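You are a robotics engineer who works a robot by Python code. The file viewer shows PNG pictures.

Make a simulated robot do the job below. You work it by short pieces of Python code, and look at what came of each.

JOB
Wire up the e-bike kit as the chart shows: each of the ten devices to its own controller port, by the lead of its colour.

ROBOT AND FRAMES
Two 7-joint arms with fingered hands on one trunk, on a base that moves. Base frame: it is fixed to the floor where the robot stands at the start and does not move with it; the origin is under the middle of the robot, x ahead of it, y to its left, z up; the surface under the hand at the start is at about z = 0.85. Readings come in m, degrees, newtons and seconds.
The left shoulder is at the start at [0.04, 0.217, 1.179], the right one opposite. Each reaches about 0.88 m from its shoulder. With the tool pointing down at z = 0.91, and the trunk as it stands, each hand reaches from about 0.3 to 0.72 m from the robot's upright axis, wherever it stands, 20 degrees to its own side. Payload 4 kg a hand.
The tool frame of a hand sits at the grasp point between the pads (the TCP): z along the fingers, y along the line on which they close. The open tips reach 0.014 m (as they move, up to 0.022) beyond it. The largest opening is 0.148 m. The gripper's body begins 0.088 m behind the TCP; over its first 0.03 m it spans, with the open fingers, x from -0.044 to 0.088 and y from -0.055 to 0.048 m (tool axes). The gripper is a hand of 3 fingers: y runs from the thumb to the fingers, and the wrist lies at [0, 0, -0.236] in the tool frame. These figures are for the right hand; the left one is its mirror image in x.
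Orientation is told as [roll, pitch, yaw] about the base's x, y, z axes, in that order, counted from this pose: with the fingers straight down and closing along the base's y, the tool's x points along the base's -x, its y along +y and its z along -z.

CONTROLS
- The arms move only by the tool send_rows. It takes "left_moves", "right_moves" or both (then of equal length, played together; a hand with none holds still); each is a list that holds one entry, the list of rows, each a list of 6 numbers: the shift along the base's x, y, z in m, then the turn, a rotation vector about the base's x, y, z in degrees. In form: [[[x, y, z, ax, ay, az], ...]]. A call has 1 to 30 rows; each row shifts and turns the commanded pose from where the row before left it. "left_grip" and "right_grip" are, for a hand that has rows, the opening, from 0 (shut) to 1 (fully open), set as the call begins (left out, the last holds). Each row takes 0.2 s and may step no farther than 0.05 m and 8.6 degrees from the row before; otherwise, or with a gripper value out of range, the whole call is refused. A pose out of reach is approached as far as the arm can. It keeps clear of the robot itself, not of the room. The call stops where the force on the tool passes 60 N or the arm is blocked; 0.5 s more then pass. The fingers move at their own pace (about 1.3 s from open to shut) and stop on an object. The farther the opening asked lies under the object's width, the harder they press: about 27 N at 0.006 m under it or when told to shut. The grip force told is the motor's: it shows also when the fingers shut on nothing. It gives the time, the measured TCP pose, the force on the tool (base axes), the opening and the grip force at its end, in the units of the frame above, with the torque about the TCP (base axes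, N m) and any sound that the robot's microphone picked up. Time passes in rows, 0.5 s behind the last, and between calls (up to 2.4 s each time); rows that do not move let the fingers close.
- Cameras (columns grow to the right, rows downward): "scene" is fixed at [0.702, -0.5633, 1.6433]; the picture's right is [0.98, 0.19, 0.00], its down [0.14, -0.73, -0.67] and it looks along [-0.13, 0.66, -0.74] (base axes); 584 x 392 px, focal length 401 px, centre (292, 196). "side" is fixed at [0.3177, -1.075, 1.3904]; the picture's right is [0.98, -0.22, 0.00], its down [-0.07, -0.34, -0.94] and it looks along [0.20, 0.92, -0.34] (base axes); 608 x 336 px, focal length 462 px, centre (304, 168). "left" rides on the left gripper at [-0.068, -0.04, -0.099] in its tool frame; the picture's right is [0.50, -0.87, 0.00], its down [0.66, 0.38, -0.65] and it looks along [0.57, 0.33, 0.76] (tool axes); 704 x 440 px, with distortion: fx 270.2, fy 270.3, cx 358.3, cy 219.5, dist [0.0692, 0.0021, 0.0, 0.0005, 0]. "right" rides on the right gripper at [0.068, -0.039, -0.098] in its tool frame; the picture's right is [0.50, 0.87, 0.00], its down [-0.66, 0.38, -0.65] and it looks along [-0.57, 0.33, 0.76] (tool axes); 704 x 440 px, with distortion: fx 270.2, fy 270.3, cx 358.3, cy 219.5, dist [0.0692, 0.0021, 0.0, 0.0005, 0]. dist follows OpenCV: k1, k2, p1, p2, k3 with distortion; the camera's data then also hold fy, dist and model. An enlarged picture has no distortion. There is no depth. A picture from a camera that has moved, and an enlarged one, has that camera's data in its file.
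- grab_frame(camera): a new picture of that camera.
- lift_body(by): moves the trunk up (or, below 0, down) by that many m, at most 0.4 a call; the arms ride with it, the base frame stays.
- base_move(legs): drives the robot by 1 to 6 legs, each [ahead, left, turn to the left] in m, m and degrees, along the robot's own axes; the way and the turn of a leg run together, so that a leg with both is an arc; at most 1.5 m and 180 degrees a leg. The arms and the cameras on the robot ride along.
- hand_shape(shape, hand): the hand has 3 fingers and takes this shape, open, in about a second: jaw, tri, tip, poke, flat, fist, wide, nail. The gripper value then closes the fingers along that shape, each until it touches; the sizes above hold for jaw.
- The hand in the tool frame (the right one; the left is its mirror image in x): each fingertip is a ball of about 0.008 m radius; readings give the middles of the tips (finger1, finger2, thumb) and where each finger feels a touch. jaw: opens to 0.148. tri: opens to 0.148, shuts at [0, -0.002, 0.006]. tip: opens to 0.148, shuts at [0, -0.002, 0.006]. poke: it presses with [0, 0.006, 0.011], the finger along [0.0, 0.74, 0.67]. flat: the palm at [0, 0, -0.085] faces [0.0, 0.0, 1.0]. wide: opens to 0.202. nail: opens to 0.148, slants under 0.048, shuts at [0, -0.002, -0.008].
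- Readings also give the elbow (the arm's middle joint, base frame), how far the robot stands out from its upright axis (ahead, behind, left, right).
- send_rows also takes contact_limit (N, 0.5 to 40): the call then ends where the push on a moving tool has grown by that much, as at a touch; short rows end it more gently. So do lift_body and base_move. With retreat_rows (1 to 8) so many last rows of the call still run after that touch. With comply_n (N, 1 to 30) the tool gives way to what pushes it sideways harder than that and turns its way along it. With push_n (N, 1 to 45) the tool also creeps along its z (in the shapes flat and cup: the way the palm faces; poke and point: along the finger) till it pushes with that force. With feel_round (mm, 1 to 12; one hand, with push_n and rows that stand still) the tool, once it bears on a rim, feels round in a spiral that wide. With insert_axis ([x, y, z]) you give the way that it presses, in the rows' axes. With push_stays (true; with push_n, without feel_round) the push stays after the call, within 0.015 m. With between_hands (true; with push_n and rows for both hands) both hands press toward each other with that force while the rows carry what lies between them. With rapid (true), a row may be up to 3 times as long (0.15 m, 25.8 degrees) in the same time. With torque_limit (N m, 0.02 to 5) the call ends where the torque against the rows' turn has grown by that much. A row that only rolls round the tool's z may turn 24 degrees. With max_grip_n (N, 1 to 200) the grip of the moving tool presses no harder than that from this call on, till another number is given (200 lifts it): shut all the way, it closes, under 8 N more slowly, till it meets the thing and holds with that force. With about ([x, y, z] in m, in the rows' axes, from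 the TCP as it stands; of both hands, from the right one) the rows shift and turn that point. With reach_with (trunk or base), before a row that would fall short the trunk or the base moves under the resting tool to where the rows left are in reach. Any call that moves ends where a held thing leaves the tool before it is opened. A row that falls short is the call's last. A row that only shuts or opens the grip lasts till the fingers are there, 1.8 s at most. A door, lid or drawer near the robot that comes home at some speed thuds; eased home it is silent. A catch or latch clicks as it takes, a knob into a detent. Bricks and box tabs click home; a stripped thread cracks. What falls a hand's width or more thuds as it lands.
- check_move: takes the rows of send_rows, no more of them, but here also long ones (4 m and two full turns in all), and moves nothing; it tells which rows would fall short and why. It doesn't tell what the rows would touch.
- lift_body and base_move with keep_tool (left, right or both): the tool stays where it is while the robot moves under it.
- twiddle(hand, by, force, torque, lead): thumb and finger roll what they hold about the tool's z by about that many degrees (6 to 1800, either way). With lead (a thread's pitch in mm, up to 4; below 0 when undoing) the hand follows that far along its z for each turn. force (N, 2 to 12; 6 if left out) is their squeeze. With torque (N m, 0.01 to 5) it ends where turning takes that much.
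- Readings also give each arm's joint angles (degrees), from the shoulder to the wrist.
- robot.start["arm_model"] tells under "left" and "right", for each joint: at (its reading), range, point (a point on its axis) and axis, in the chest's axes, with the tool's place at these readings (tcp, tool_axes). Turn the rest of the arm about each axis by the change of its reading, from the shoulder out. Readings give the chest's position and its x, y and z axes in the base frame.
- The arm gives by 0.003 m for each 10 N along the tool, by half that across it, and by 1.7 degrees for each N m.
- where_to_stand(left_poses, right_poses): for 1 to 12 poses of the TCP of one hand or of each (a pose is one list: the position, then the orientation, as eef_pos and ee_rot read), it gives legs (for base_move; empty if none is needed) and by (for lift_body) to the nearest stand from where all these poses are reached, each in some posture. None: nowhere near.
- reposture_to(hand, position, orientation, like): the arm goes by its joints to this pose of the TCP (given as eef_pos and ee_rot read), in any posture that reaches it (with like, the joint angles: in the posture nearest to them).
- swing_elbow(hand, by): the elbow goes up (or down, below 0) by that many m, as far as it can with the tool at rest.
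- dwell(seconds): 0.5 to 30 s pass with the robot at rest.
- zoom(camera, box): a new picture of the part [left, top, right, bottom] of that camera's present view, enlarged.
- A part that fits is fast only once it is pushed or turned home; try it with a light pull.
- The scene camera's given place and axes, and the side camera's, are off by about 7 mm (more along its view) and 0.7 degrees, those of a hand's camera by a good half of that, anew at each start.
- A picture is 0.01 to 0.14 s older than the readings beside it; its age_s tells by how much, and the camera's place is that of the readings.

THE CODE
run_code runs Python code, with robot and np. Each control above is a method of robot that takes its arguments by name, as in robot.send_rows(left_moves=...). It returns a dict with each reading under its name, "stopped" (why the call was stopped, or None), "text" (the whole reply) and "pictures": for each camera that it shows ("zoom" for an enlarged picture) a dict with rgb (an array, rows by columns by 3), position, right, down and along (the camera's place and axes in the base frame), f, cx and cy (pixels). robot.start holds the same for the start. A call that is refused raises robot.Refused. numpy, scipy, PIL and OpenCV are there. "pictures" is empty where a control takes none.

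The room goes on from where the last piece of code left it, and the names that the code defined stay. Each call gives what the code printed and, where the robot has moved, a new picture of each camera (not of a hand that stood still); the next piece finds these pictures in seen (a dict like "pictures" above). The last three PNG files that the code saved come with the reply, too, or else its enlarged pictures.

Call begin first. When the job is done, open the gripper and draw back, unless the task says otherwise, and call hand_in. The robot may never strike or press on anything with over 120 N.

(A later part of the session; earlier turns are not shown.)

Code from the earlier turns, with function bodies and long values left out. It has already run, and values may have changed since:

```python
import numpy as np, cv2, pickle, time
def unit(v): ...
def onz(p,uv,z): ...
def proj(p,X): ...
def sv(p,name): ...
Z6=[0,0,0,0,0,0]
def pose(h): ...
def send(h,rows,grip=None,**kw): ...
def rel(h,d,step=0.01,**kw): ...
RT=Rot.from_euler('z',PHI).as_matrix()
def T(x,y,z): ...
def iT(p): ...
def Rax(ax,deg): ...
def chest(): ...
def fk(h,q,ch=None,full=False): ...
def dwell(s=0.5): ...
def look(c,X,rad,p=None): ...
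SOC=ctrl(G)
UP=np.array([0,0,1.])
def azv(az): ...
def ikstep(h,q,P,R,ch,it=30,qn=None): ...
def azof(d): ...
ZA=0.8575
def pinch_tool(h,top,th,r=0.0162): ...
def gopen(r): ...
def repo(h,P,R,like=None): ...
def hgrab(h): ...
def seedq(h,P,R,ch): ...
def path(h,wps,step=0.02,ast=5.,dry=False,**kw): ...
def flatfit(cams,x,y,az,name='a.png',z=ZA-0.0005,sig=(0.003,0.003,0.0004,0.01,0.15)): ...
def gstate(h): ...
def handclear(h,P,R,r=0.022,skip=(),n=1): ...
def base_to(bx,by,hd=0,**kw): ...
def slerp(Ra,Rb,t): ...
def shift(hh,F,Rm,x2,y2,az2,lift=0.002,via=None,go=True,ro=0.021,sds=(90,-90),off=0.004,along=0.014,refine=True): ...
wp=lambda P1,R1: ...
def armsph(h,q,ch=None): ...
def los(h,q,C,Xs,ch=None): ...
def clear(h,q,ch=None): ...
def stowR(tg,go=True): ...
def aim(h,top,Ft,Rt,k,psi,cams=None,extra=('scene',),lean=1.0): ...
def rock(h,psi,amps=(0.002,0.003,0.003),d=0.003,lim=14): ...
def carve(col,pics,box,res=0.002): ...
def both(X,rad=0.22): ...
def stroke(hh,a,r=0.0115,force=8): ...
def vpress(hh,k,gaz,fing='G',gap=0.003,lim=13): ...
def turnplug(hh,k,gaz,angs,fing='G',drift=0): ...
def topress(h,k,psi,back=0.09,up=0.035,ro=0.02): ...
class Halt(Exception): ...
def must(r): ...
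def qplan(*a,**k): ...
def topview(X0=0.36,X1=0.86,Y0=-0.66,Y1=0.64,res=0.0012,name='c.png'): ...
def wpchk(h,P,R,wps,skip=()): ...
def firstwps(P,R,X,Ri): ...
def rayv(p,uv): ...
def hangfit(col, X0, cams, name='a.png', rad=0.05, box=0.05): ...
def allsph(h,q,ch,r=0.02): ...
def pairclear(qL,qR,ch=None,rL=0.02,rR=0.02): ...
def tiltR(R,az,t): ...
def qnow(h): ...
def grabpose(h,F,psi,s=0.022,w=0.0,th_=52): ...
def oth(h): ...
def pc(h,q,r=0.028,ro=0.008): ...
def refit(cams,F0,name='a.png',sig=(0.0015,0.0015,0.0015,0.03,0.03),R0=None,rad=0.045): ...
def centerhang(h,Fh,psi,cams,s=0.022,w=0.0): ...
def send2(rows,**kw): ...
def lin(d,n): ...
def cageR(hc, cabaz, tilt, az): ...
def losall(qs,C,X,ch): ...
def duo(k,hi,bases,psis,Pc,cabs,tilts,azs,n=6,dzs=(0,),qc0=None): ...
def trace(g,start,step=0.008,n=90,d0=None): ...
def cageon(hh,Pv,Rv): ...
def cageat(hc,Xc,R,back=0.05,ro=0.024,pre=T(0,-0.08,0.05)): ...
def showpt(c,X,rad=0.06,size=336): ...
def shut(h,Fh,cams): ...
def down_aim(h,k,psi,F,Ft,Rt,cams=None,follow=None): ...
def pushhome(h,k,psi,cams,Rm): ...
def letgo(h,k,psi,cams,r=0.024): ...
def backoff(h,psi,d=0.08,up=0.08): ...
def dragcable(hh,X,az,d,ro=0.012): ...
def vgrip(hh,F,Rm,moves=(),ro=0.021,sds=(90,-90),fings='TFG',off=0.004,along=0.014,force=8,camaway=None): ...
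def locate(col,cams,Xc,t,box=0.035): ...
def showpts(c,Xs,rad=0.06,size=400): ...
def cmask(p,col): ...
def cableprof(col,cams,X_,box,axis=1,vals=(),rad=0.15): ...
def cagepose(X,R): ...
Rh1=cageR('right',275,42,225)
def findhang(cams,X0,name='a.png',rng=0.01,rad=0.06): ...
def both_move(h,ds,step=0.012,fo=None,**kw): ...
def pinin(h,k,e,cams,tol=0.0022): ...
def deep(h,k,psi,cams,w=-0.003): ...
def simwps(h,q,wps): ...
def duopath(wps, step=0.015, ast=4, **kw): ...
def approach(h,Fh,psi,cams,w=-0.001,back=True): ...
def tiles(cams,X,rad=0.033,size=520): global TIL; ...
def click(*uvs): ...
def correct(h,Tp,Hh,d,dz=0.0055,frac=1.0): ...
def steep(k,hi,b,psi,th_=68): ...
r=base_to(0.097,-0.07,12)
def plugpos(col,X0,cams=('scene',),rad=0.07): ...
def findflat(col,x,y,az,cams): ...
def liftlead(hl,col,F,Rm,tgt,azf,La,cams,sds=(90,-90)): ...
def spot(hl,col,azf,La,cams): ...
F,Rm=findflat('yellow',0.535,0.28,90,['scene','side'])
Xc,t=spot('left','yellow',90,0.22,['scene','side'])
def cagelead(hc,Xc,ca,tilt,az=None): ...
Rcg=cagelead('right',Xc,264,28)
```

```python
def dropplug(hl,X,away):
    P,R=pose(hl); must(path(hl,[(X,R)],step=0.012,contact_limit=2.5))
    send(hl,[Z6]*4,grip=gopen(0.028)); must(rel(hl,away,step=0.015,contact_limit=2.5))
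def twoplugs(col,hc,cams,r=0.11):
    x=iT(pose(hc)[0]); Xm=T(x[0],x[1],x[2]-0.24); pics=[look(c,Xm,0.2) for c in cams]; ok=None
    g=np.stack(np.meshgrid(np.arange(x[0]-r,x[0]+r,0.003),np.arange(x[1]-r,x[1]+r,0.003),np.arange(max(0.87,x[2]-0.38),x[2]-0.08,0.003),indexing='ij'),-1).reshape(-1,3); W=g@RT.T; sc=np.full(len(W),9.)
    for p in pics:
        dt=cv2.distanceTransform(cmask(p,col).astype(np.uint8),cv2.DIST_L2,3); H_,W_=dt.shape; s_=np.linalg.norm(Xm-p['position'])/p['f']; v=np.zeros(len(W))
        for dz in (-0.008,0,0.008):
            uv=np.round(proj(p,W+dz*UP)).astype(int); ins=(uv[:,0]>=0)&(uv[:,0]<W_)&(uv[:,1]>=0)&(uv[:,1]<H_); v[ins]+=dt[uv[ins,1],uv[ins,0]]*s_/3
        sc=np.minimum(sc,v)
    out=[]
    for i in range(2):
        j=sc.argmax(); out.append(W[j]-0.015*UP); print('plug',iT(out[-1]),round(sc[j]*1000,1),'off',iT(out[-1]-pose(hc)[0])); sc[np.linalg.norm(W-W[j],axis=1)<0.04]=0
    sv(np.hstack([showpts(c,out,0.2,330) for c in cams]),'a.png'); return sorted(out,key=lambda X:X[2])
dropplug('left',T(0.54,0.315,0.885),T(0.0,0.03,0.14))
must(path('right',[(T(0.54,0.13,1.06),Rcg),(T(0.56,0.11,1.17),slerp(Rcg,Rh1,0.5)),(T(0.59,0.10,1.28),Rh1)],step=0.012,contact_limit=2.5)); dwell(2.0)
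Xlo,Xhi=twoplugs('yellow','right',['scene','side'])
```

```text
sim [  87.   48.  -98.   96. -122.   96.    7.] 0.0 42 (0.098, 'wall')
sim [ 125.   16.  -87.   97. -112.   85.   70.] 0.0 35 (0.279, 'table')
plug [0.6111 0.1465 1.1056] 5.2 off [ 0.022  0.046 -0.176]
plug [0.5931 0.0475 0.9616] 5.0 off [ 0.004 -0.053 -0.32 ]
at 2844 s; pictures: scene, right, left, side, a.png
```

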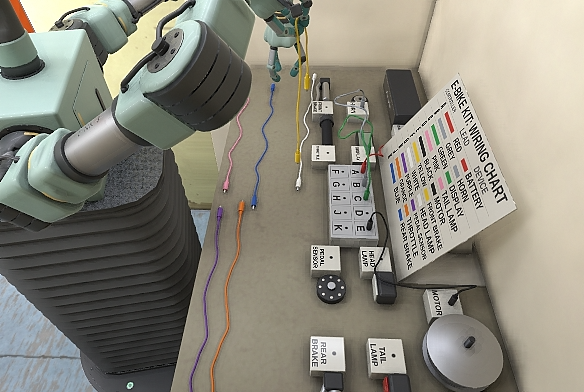

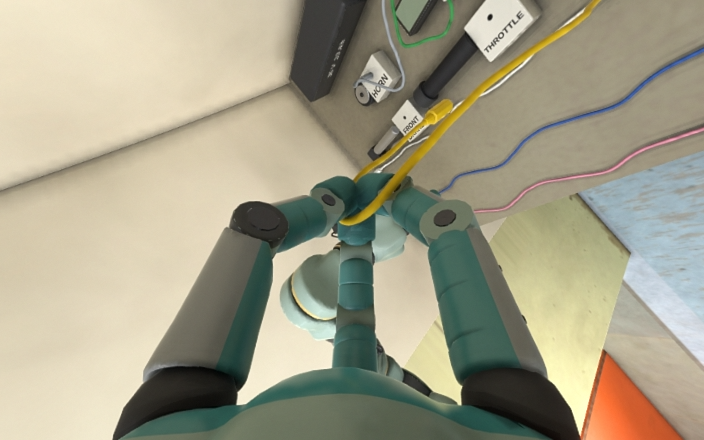

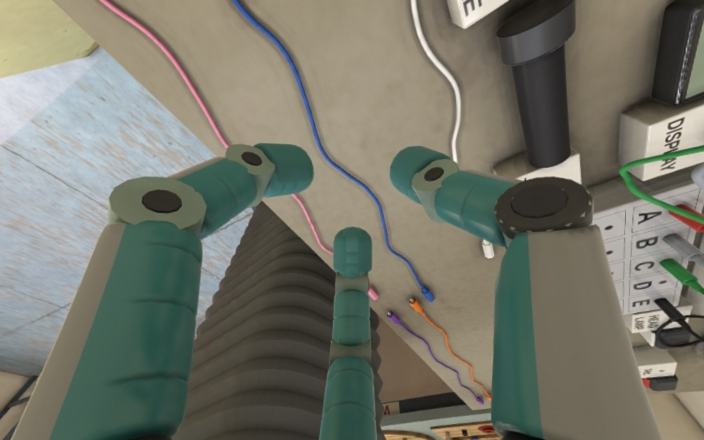

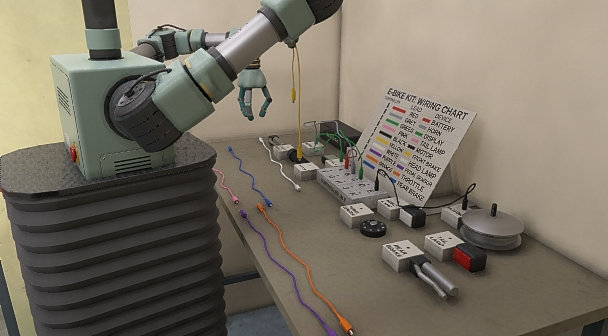

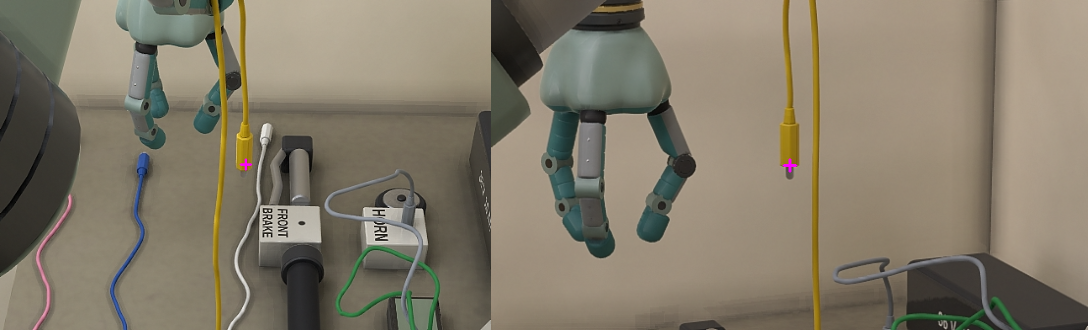

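```python
import inspect
for h in ('left','right'): print(h,iT(pose(h)[0]),qnow(h).round(0),iT(pose(h)[1][:,2]).round(2))
a=robot.grab_frame(camera='side')['pictures']['side']['rgb']; b=robot.grab_frame(camera='scene')['pictures']['scene']['rgb']
a=cv2.resize(a,None,fx=1.6,fy=1.6); b=cv2.resize(b,(int(b.shape[1]*a.shape[0]/b.shape[0]),a.shape[0])); sv(np.hstack([a,b]),'a.png')
```

```text
left [0.541  0.3438 1.0266] [ 104.   50.  -98.   94. -118.  112.   -6.] [ 0.  0. -1.]
right [0.5891 0.1005 1.2816] [ 125.   16.  -85.   98. -114.   88.   70.] [ 0.47  0.47 -0.75]
at 2844 s; pictures: a.png
```

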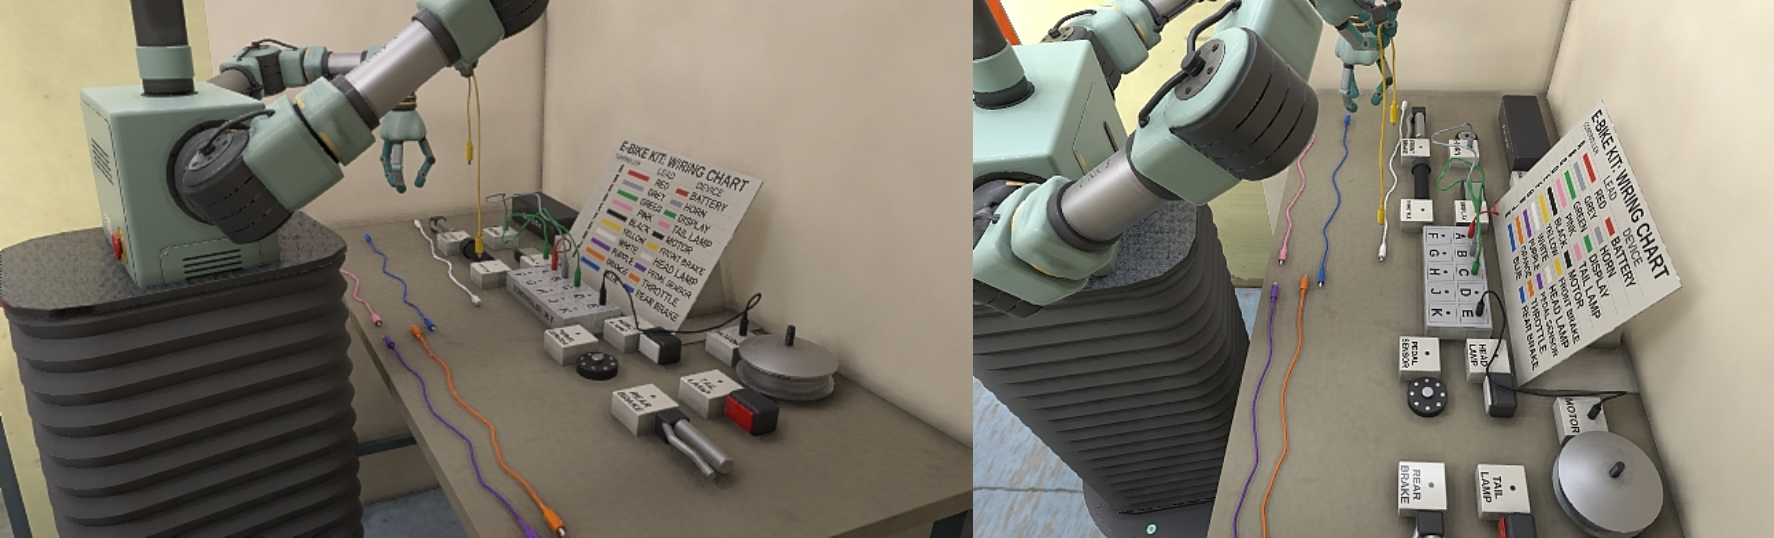

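```python
k='F'; h='left'
print(iT(SOC[k]))
Pc=T(0.675,0.125,1.255)
o=duo(k,'left',[(0.097,-0.069,12)],[155,165,175,185],Pc,[275],[42],[225],qc0=qnow('right'))
for psi in (155,165,175,185): print(psi,steep(k,'left',(0.097,-0.069,12),psi))
```

```text
[0.7097 0.0867 0.8914]
52.1 (0.097, -0.069, 12) 0 155 (275, 42, 225) [92, 25, -109, 92, -128, 47, -146] [118, 10, -88, 76, -112, 81, 54] (0.158, 'THR') (0.327, 'table') (0.11, 'arm', 'f1k1') (0.017, 'lf2k1') (0.0011, 'Ttip', 'ctrl')
49.5 (0.097, -0.069, 12) 0 175 (275, 42, 225) [98, 17, -118, 95, -141, 57, -113] [118, 10, -88, 76, -112, 81, 54] (0.164, 'THR') (0.327, 'table') (0.109, 'arm', 'f1k2') (0.018, 'lf2k1') (0.0011, 'Ttip', 'ctrl')
48.2 (0.097, -0.069, 12) 0 165 (275, 42, 225) [86, 24, -99, 95, -142, 63, -139] [118, 10, -88, 76, -112, 81, 54] (0.16, 'THR') (0.327, 'table') (0.109, 'arm', 'f1k1') (0.017, 'lf2k1') (0.0011, 'Ttip', 'ctrl')
47.8 (0.097, -0.069, 12) 0 185 (275, 42, 225) [100, 13, -120, 94, -143, 65, -104] [118, 10, -88, 76, -112, 81, 54] (0.169, 'cableA') (0.327, 'table') (0.106, 'arm', 'f1k2') (0.02, 'lf2k1') (0.0011, 'Ttip', 'ctrl')
155 ([99, 15, -116, 78, -100, 56, -168], 3, (0.149, 'cableA'))
165 ([93, 16, -105, 80, -116, 69, -158], 14, (0.15, 'cableA'))
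175 ([102, 11, -121, 80, -106, 58, -140], 25, (0.15, 'cableA'))
185 ([102, 9, -120, 79, -111, 63, -130], 27, (0.15, 'cableA'))
at 2844 s; pictures: none, as the robot has not moved
```

```python
psi=175; cams=['left','side']
must(path('right',[(T(0.668,0.122,1.262),pose('right')[1])],step=0.008,contact_limit=2.5)); dwell(2)
X0=pose('right')[0]+T(0.004,-0.053,-0.32)
Pg,Rg=grabpose('left',X0,psi); P0=Pg+0.13*azv(psi)+0.06*UP
q=seedq('left',P0,Rg,chest()); print(q.round(0),pc('left',q),clear('left',q))
q2,e_=ikstep('left',q,Pg,Rg,chest()); print(q2.round(0),e_,pc('left',q2))
print(path('left',[(T(0.50,0.22,1.05),Rg),(P0,Rg)],dry=True))
sv(np.hstack([showpts(c,[X0],0.12,400) for c in ('side','scene')]),'a.png')
```

```text
sim [ 119.   12.  -88.   81. -113.   82.   58.] 0.0 35 (0.34, 'table')
[ 105.   29. -103.  137. -153.   95. -111.] (0.162, 'arm', 'palm') (0.184, 'wall')
[  95.   22. -105.  108. -150.   77. -120.] 4.403496283177386e-05 (0.093, 'arm', 'f1k2')
sim [  66.   27.  -55.  140. -163.  142.  171.] 0.2131 1 (0.109, 'wall')
NOT MOVED left hand would fall short: row 6, 7 (row 6: joint 5, 7 at its end (1 is at the shoulder); short by 0.008 m and 9.0 degrees; another posture of the arm reaches the last pose; with reach_with the robot looks for a place from which the rows are in reach)
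left fingertips at the last pose, as now bent (base frame): [[0.53, 0.143, 1.025], [0.526, 0.19, 1.025], [0.495, 0.164, 0.999]]
False
at 2850 s; pictures: scene, right, side, a.png
```

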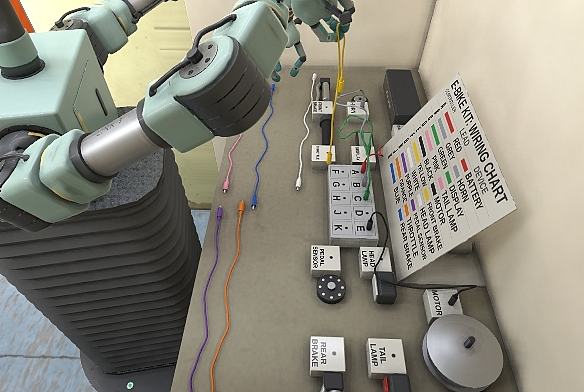

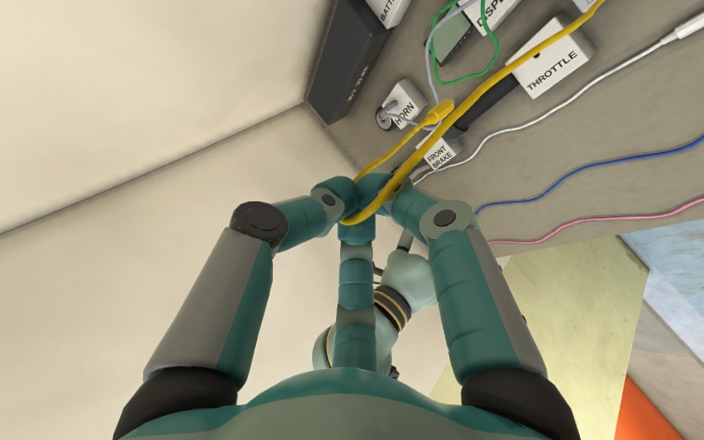

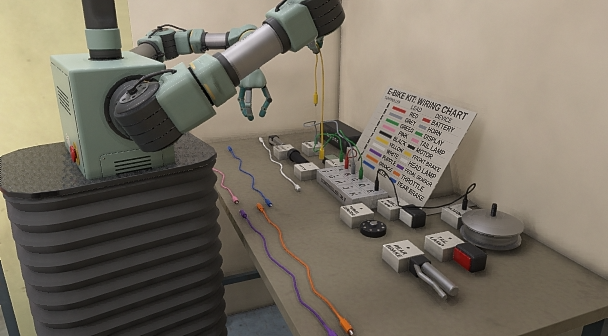

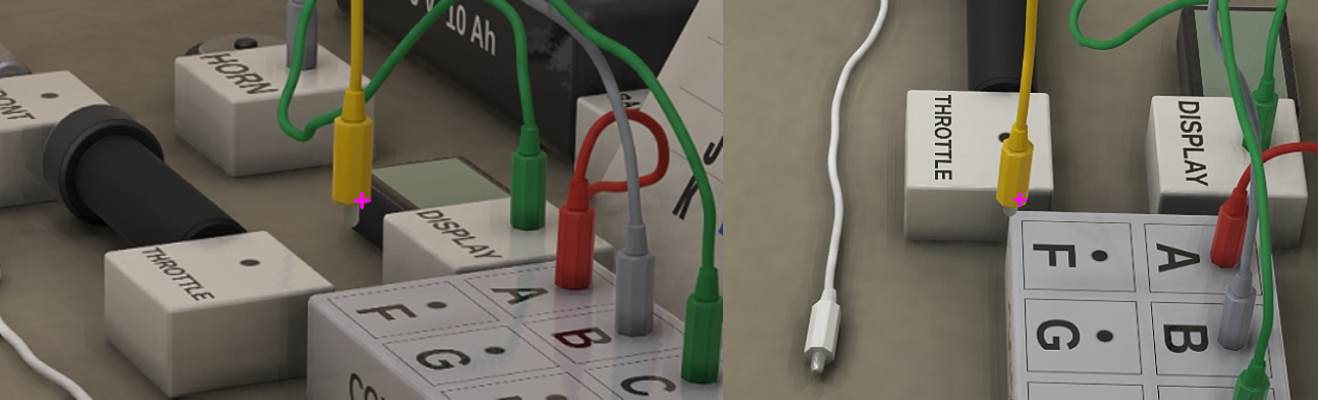

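```python
Pa=T(0.55,0.30,1.05)
qa=ikstep('left',q,Pa,Rg,chest(),80); print(qa[0].round(0),qa[1],clear('left',qa[0]))
qa=qa[0]; q0=qnow('left')
for s in np.linspace(0,1,9):
    qq=q0+(qa-q0)*s; print(iT(fk('left',qq,chest())[0]).round(3),clear('left',qq),pc('left',qq))
print(simwps('left',qa,[(P0,Rg)]))
```

```text
[ 111.   65. -107.  126. -130.   71. -148.] 1.7449355510875772e-05 (0.053, 'wall')
[0.537 0.341 1.029] (0.092, 'wall') (0.149, 'arm', 'f2k2')
[0.542 0.346 1.027] (0.086, 'wall') (0.153, 'arm', 'f2k2')
[0.547 0.349 1.027] (0.08, 'wall') (0.157, 'arm', 'f2k2')
[0.551 0.349 1.028] (0.075, 'wall') (0.163, 'arm', 'f2k2')
[0.554 0.345 1.031] (0.07, 'wall') (0.166, 'cam', 'f2k1')
[0.556 0.338 1.034] (0.065, 'wall') (0.159, 'cam', 'f2k1')
[0.556 0.329 1.038] (0.061, 'wall') (0.174, 'cam', 'f2k1')
[0.554 0.316 1.044] (0.057, 'wall') (0.198, 'arm', 'f2k2')
[0.55 0.3  1.05] (0.053, 'wall') (0.209, 'arm', 'f2k2')
([array([ 107.,   29., -106.,  137., -152.,   92., -108.])], np.float64(0.0001), 6, (0.185, 'wall'))
at 2850 s; pictures: none, as the robot has not moved
```

```python
Pa=T(0.55,0.26,1.05); qa=ikstep('left',q,Pa,Rg,chest(),80)[0]; print(qa.round(0),clear('left',qa))
repo('left',Pa,Rg,like=qa); print(qnow('left').round(0))
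P0=Pg+0.11*azv(psi)+0.05*UP
must(path('left',[(P0,Rg)],step=0.02)); dwell()
Fh,Rh=findhang(cams,X0-T(0.003,0,0))
```

```text
[ 110.   60. -106.  129. -134.   74. -140.] (0.064, 'wall')
[ 111.   60. -106.  130. -135.   75. -140.]
sim [ 105.   28. -106.  133. -152.   90. -110.] 0.0001 9 (0.188, 'wall')
hang [0.6755 0.0724 0.9391] d [-0.005 -0.004 -1.   ] 189 [63, 137]
at 2857 s; pictures: scene, left, side, a.png
```

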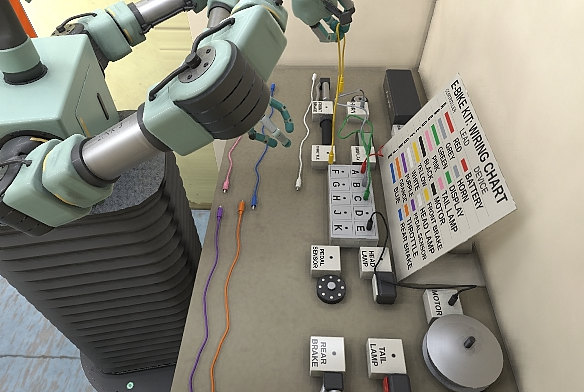

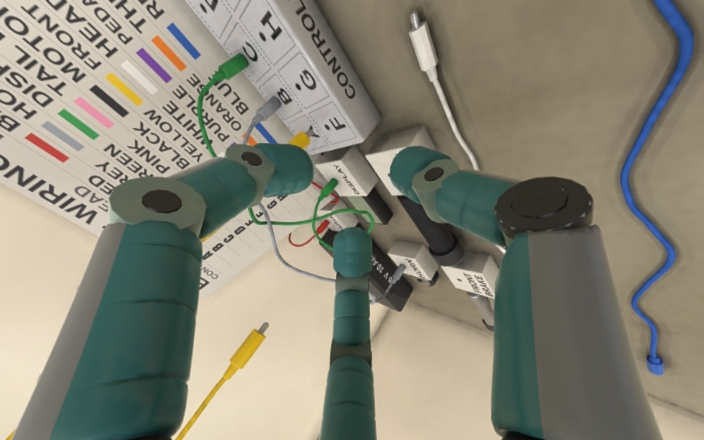

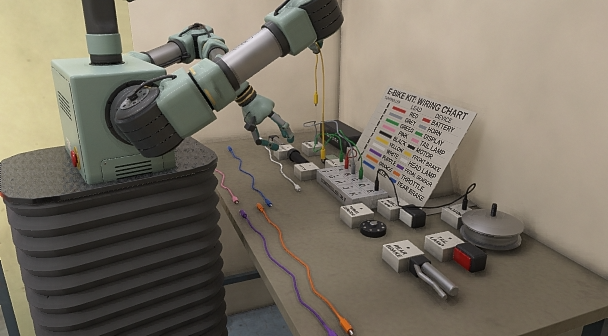

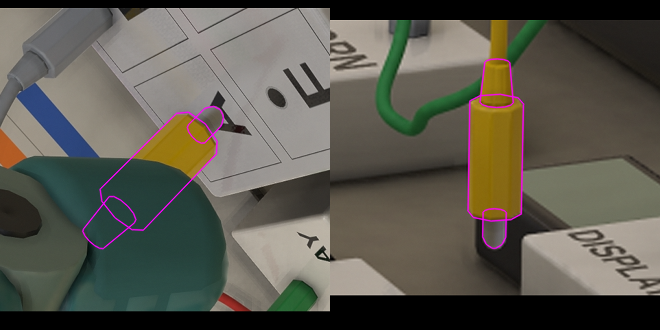

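```python
Fh=approach(h,Fh,psi,cams,w=-0.001)
```

```text
pair (0.093, 'arm', 'f1k2') (0.0469, 'Ttip', 'ctrl')
sim [  99.   24. -108.  115. -151.   78. -115.] 0.0 11 (0.198, 'wall')
face [0.6744 0.0693 0.9404] d [-0.004  0.001 -1.   ] 195 [126, 74]
e [ 4.5 -2.6 -0.1]
face [0.6752 0.0712 0.9395] d [ 0.001  0.    -1.   ] 184 [123, 74]
e [1.3 0.5 0.8]
face [0.6747 0.0699 0.94  ] d [-0.    -0.001 -1.   ] 179 [114, 74]
e [-2.5 -1.7 -0.1]
at 2868 s; pictures: scene, left, side, a.png
```

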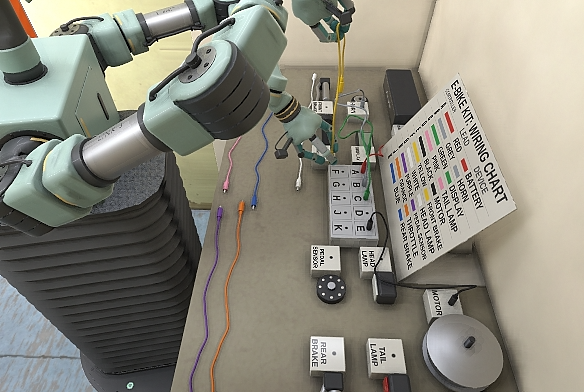

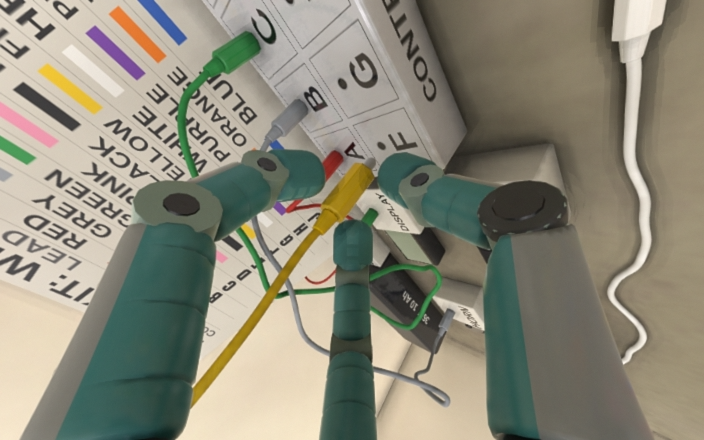

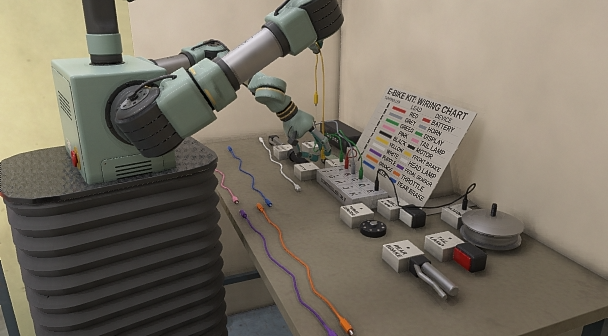

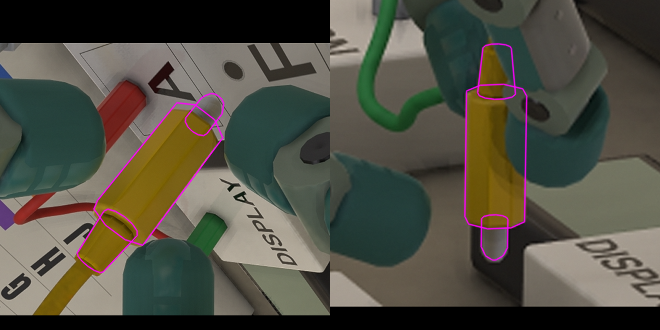

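```python
dwell(3); Fs=[]
for i in range(2):
    Fs.append(refit(cams,Fh,sig=(0.001,0.001,0.001,0.02,0.02))[0]); dwell(0.7)
Fh=np.mean(Fs,0)
p,Pc_,Rc=hgrab(h); e=Fh+0.022*UP-0.001*azv(psi)-(Pc_+Rc@pinch_tool(h,'T',52)); print((iT(e)*1000).round(1))
if np.linalg.norm(e)>0.0008: must(rel(h,e,step=0.004))
F,Ft,Rt=shut(h,Fh,cams)
```

```text
face [0.6746 0.0699 0.9402] d [ 0.001  0.    -1.   ] 183 [115, 74]
face [0.6746 0.0699 0.9402] d [ 0.002  0.001 -1.   ] 182 [114, 74]
[-2.5 -1.7  0.1]
2875.2 gf 13.2 gap 0.0104 [[-0.0104, 0.0037, 0.0047], [0.011, 0.0047, 0.0043], [0.0002, -0.0077, 0.0031]] [[-0.0063, 0.0042, 0.0065], [0.0055, 0.0034, 0.0058], [0.0003, -0.0038, 0.0062]]
face [0.6726 0.0711 0.9386] d [-0.054 -0.021 -0.998] 84 [52, 49]
pinch-plug [ 1.5 -1.2 23.6]
at 2875 s; pictures: scene, left, side, a.png, b.png
```

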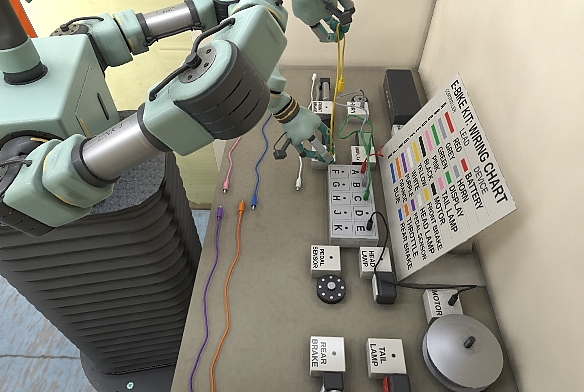

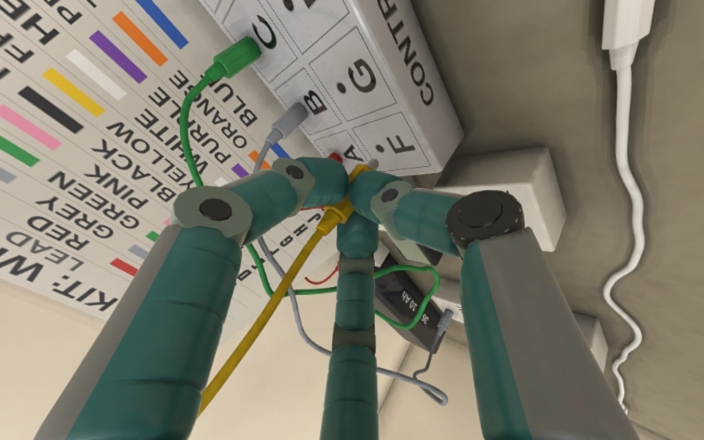

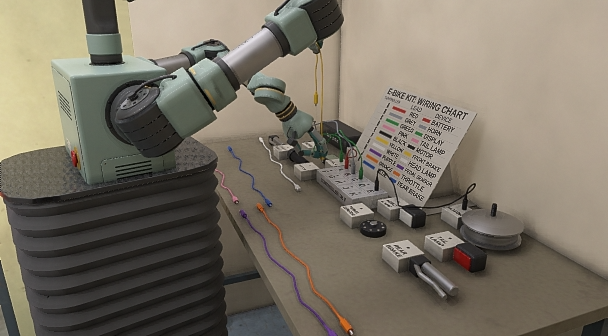

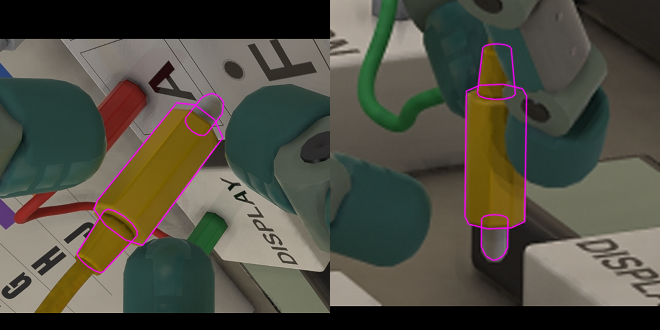

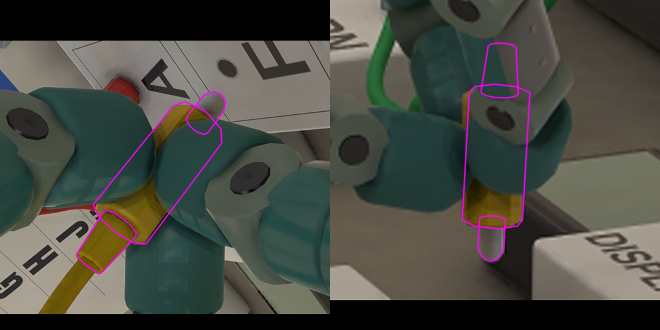

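```python
e,Ft,Rt=down_aim(h,k,psi,F,Ft,Rt,cams=cams,follow=SOC[k]-F-0.008*UP-T(0.005,0.02,0))
```

```text
2876.8 d [-0.008  0.002 -1.   ] x [-0.8 -0.6  1.1  2.5 -0.5] score 69 [47, 43] | theta 52 pinch [-21.6   0.3   2.5] | tip-hole [ 0.3 -1.4 14.4] [(2, [0.2, -0.0, -0.0]), (2, [0.0, 0.1, 0.1])]
2878.7 d [ 0.02   0.004 -1.   ] x [-0.5 -0.2  0.2  1.7 -0.3] score 64 [46, 38] | theta 53 pinch [-21.1  -0.1   2.3] | tip-hole [ 0.5 -0.6  6.6] [(2, [-0.3, -0.0, -0.1]), (3, [0.0, 0.3, -0.1])]
2879.4 d [-0.008  0.006 -1.   ] x [-0.2 -0.1  0.3 -0.5 -0.3] score 68 [50, 38] | theta 53 pinch [-20.9  -0.2   1.7] | tip-hole [-0.4 -0.4  4.7] [(1, [0.4, -0.3, 0.5]), (3, [0.1, 0.3, 0.2])]
e [ 0.3  0.4 -4.7]
at 2879 s; pictures: scene, right, left, side, a.png
```

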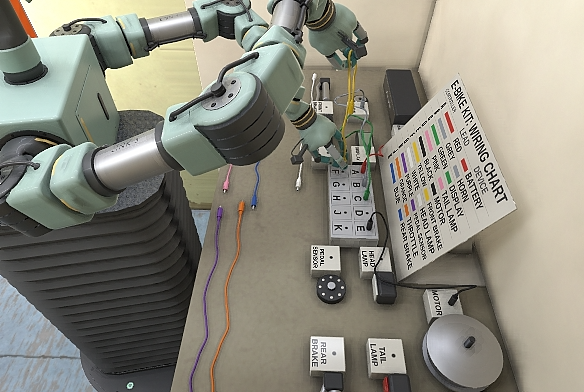

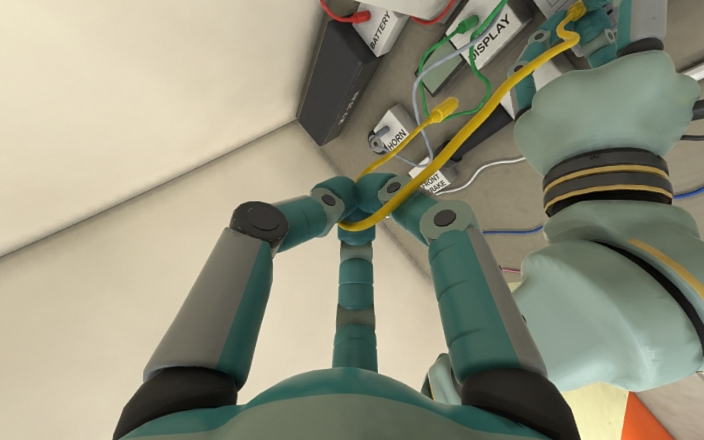

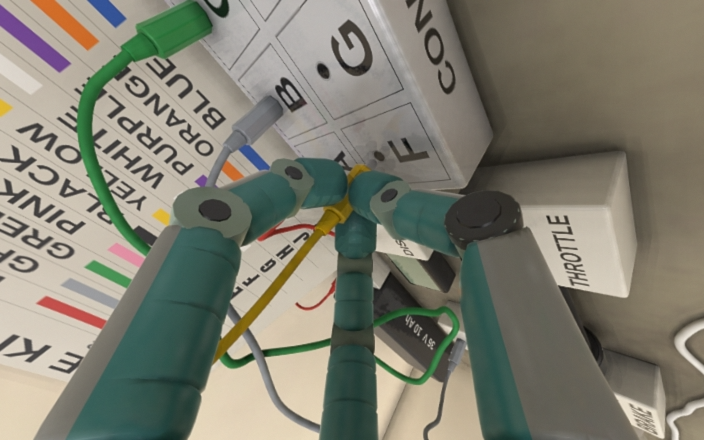

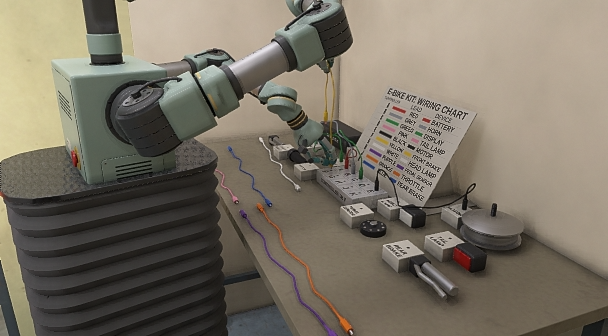

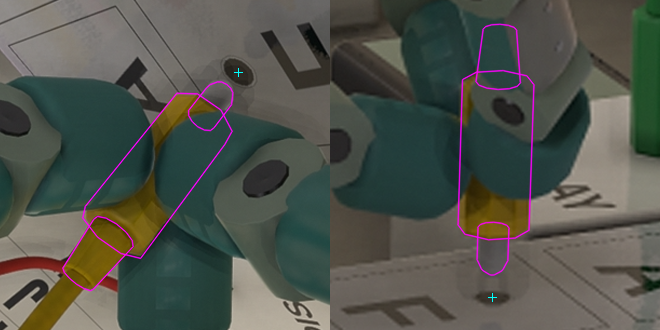

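```python
F,Rm=pinin(h,k,e,cams)
F,Rm=deep(h,k,psi,cams)
```

```text
pin in F [-1.1 -0.   2.7] True
reg [None, [-0.1, 0.2, 0.4]]
F face-hole mm [0.4 1.3 6.8] d [-0.038 -0.005 -0.999] 56 [47, 33]
move [ 4.8 -2.1  0.5]
[-0.3 -0.2 -0.8] None [[-0.0163, 0.009, 0.0056], [0.0154, 0.0094, 0.0062], [-0.0002, -0.0178, 0.0056]]
reg [None, [-0.1, 0.2, 0.4]]
F face-hole mm [ 0.4 -0.3  7. ] d [-0.086  0.031 -0.996] 121 [72, 50]
move [-0.9  1.   3.1]
2885.1 gf 15.9 gap 0.0117 [[-0.012, 0.0054, 0.0048], [0.0105, 0.0048, 0.0049], [-0.0001, -0.0122, 0.0042]] [[-0.0069, 0.0035, 0.0039], [0.0056, 0.0042, 0.004], [-0.0001, -0.0083, 0.0076]]
[-1.2217  0.4005  0.07  ]
reg [None, [-0.1, 0.2, 0.4]]
F face-hole mm [0.3 0.7 7.6] d [-0.05   0.01  -0.999] 66 [48, 38]
at 2885 s; pictures: scene, left, side, c.png, b.png, a.png
```

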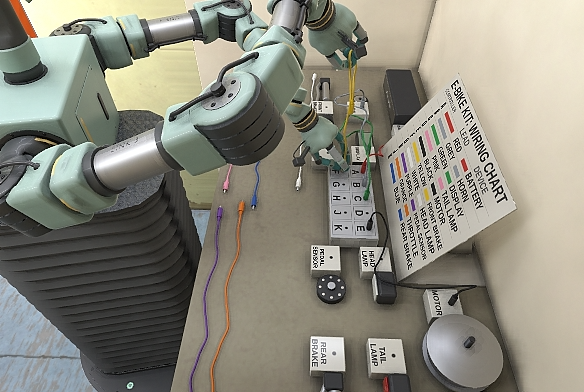

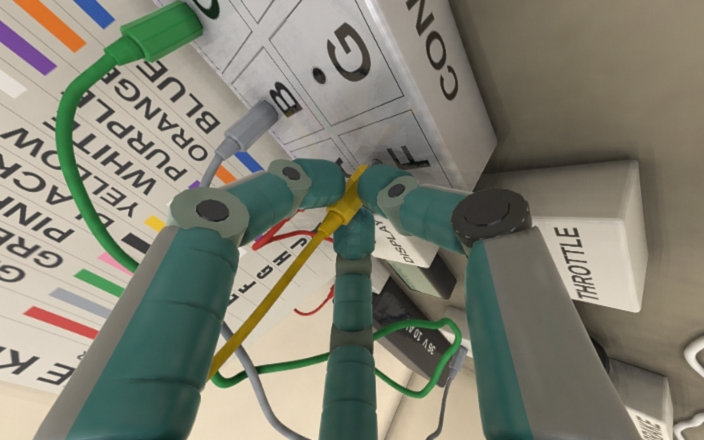

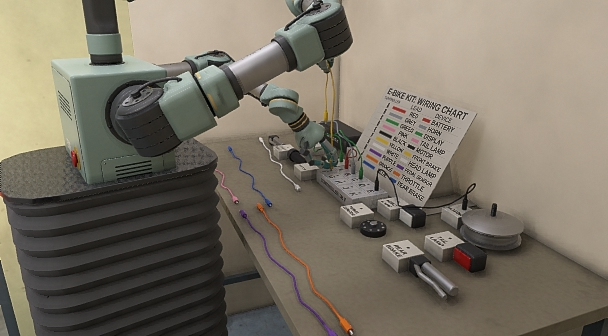

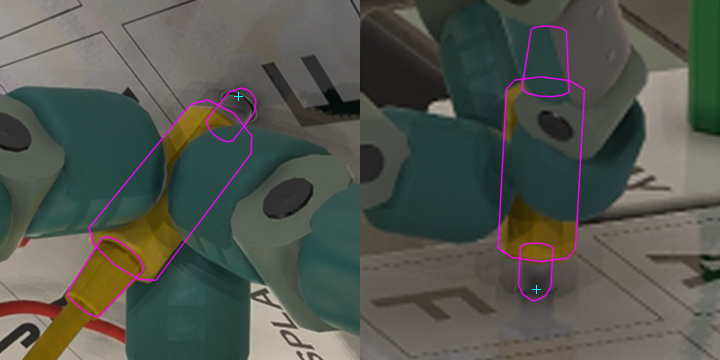

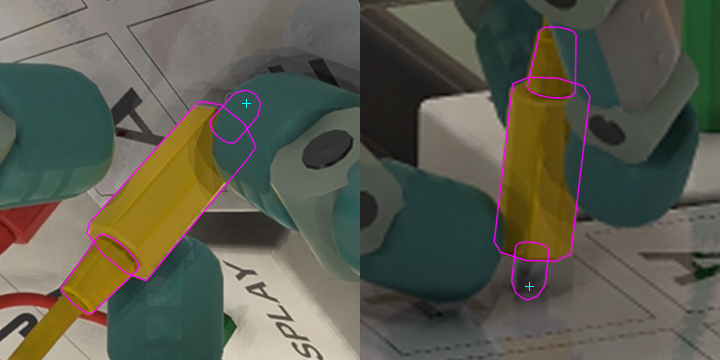

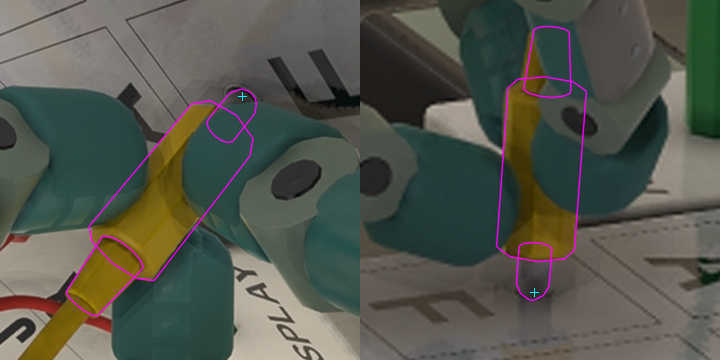

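```python
tiles(['left','side'],SOC[k]+0.004*UP,rad=0.016,size=480)
```

```text
at 2885 s; pictures: a.png
```

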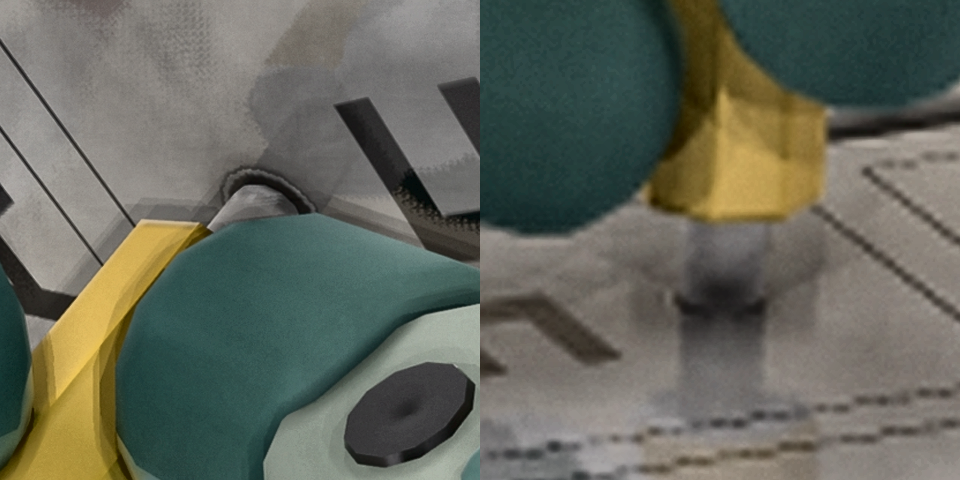

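```python
res,F,Rm=pushhome(h,k,psi,cams,Rm)
```

```text
2886.2 [0.7045 0.0876 0.9187] F [-0.9 -0.4  3.5] gf 16.1 [[-0.0071, 0.0047, 0.0043], [0.0057, 0.0047, 0.0041], [0.0003, -0.0072, 0.0078]]
2886.9 [0.7039 0.0872 0.9173] F [0.2 0.3 6.9] gf 15.5 [[-0.0072, 0.0043, 0.0049], [0.0067, 0.0055, 0.0042], [0.0001, -0.0063, 0.0083]]
2887.9 [0.7046 0.0872 0.9148] F [-2.2  0.6  9.9] gf 15.7 [[-0.0071, 0.0056, 0.0049], [0.0064, 0.0062, 0.004], [-0.0002, -0.0065, 0.0073]]
  >> heard: snap
2888.9 [0.7042 0.0873 0.9124] F [-3.5  0.4  9. ] gf 16.3 [[-0.0072, 0.0059, 0.004], [0.0057, 0.0059, 0.0047], [0.0003, -0.0057, 0.0079]]
snap
home [0.7031 0.0887 0.9096] [-2.8  1.8 10.4] True
reg [None, [-0.2, 0.3, 0.4]]
F face-hole mm [ 0.3  1.2 -0.7] d [-0.005  0.01  -1.   ] 46 [47, 20]
at 2890 s; pictures: scene, left, side, a.png
```

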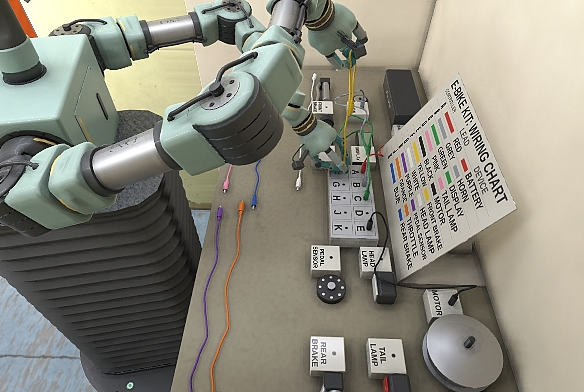

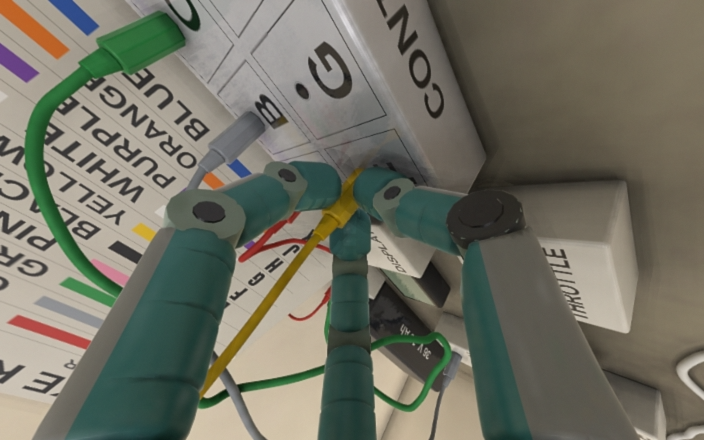

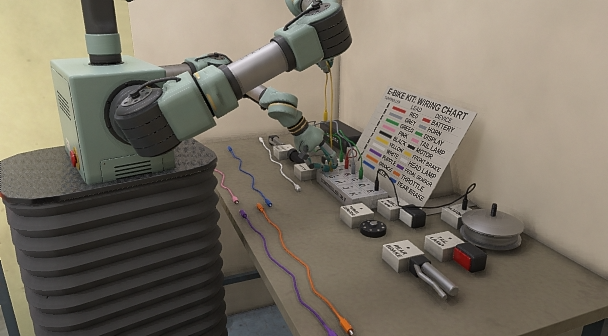

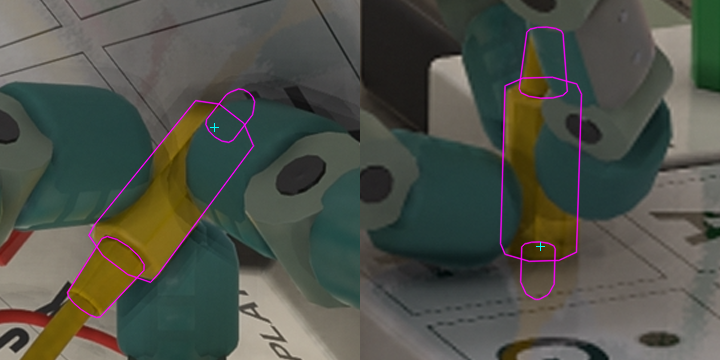

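```python
letgo(h,k,psi,cams,r=0.023)
backoff(h,psi,d=0.04,up=0.07)
print(iT(pose('right')[0]),qnow('right').round(0),qnow('left').round(0))
o=duo('FRONT','left',[(0.097,-0.069,12),(0.097,-0.06,16),(0.097,-0.06,20)],[185,195,205],T(0.685,0.25,1.04),[275,285],[42,50],[225,240,255],qc0=qnow('right'))
```

```text
unloaded [0.8 1.7 6.8]
[ 2.2 -0.5  5.9] [None, None, [0.0008, -0.0235, 0.0146]]
F face-hole mm [-0.2 -0.2 -0.1] d [ 0.013  0.017 -1.   ] 145 [102, 52]
[0.6999 0.1154 1.2053] [ 114.   14.  -89.   82. -116.   79.   59.] [ 106.   30. -105.  126. -145.   84. -117.]
51.7 (0.097, -0.06, 16) 0 185 (275, 42, 240) [94, 44, -114, 90, -130, 47, -139] [93, 4, -90, 71, -121, 62, 67] (0.09, 'wall') (0.2, 'cableF') (0.083, 'f2base', 'f2k1') (0.02, 'lf2k1') (0.0007, 'Ttip', 'FRONT')
51.7 (0.097, -0.06, 16) 0 195 (275, 42, 255) [96, 41, -116, 91, -138, 54, -124] [90, 5, -84, 64, -108, 62, 52] (0.101, 'wall') (0.187, 'cableF') (0.076, 'arm', 'f2k2') (0.023, 'lTk1') (0.0007, 'Ttip', 'FRONT')
51.7 (0.097, -0.06, 20) 0 185 (275, 42, 225) [93, 38, -113, 86, -127, 46, -142] [98, 6, -97, 78, -133, 68, 78] (0.1, 'wall') (0.217, 'cableF') (0.077, 'palm', 'f2k2') (0.02, 'lf2k1') (0.0007, 'Ttip', 'FRONT')
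51.7 (0.097, -0.06, 20) 0 195 (275, 42, 255) [95, 35, -115, 87, -135, 53, -127] [90, 11, -84, 70, -110, 62, 57] (0.111, 'wall') (0.187, 'cableF') (0.076, 'arm', 'f2k2') (0.023, 'lTk1') (0.0007, 'Ttip', 'FRONT')
51.6 (0.097, -0.069, 12) 0 185 (285, 50, 255) [95, 50, -115, 93, -131, 47, -139] [87, 1, -82, 63, -108, 53, 43] (0.089, 'wall') (0.166, 'cableF') (0.084, 'f2base', 'f2tip') (0.015, 'rarm') (0.0007, 'Ttip', 'FRONT')
50.5 (0.097, -0.069, 12) 0 195 (275, 50, 255) [96, 47, -117, 94, -140, 55, -124] [86, 1, -80, 63, -109, 54, 53] (0.099, 'wall') (0.166, 'cableF') (0.077, 'f2base', 'f2tip') (0.013, 'rarm') (0.0007, 'Ttip', 'FRONT')
at 2903 s; pictures: scene, left, side, a.png
```

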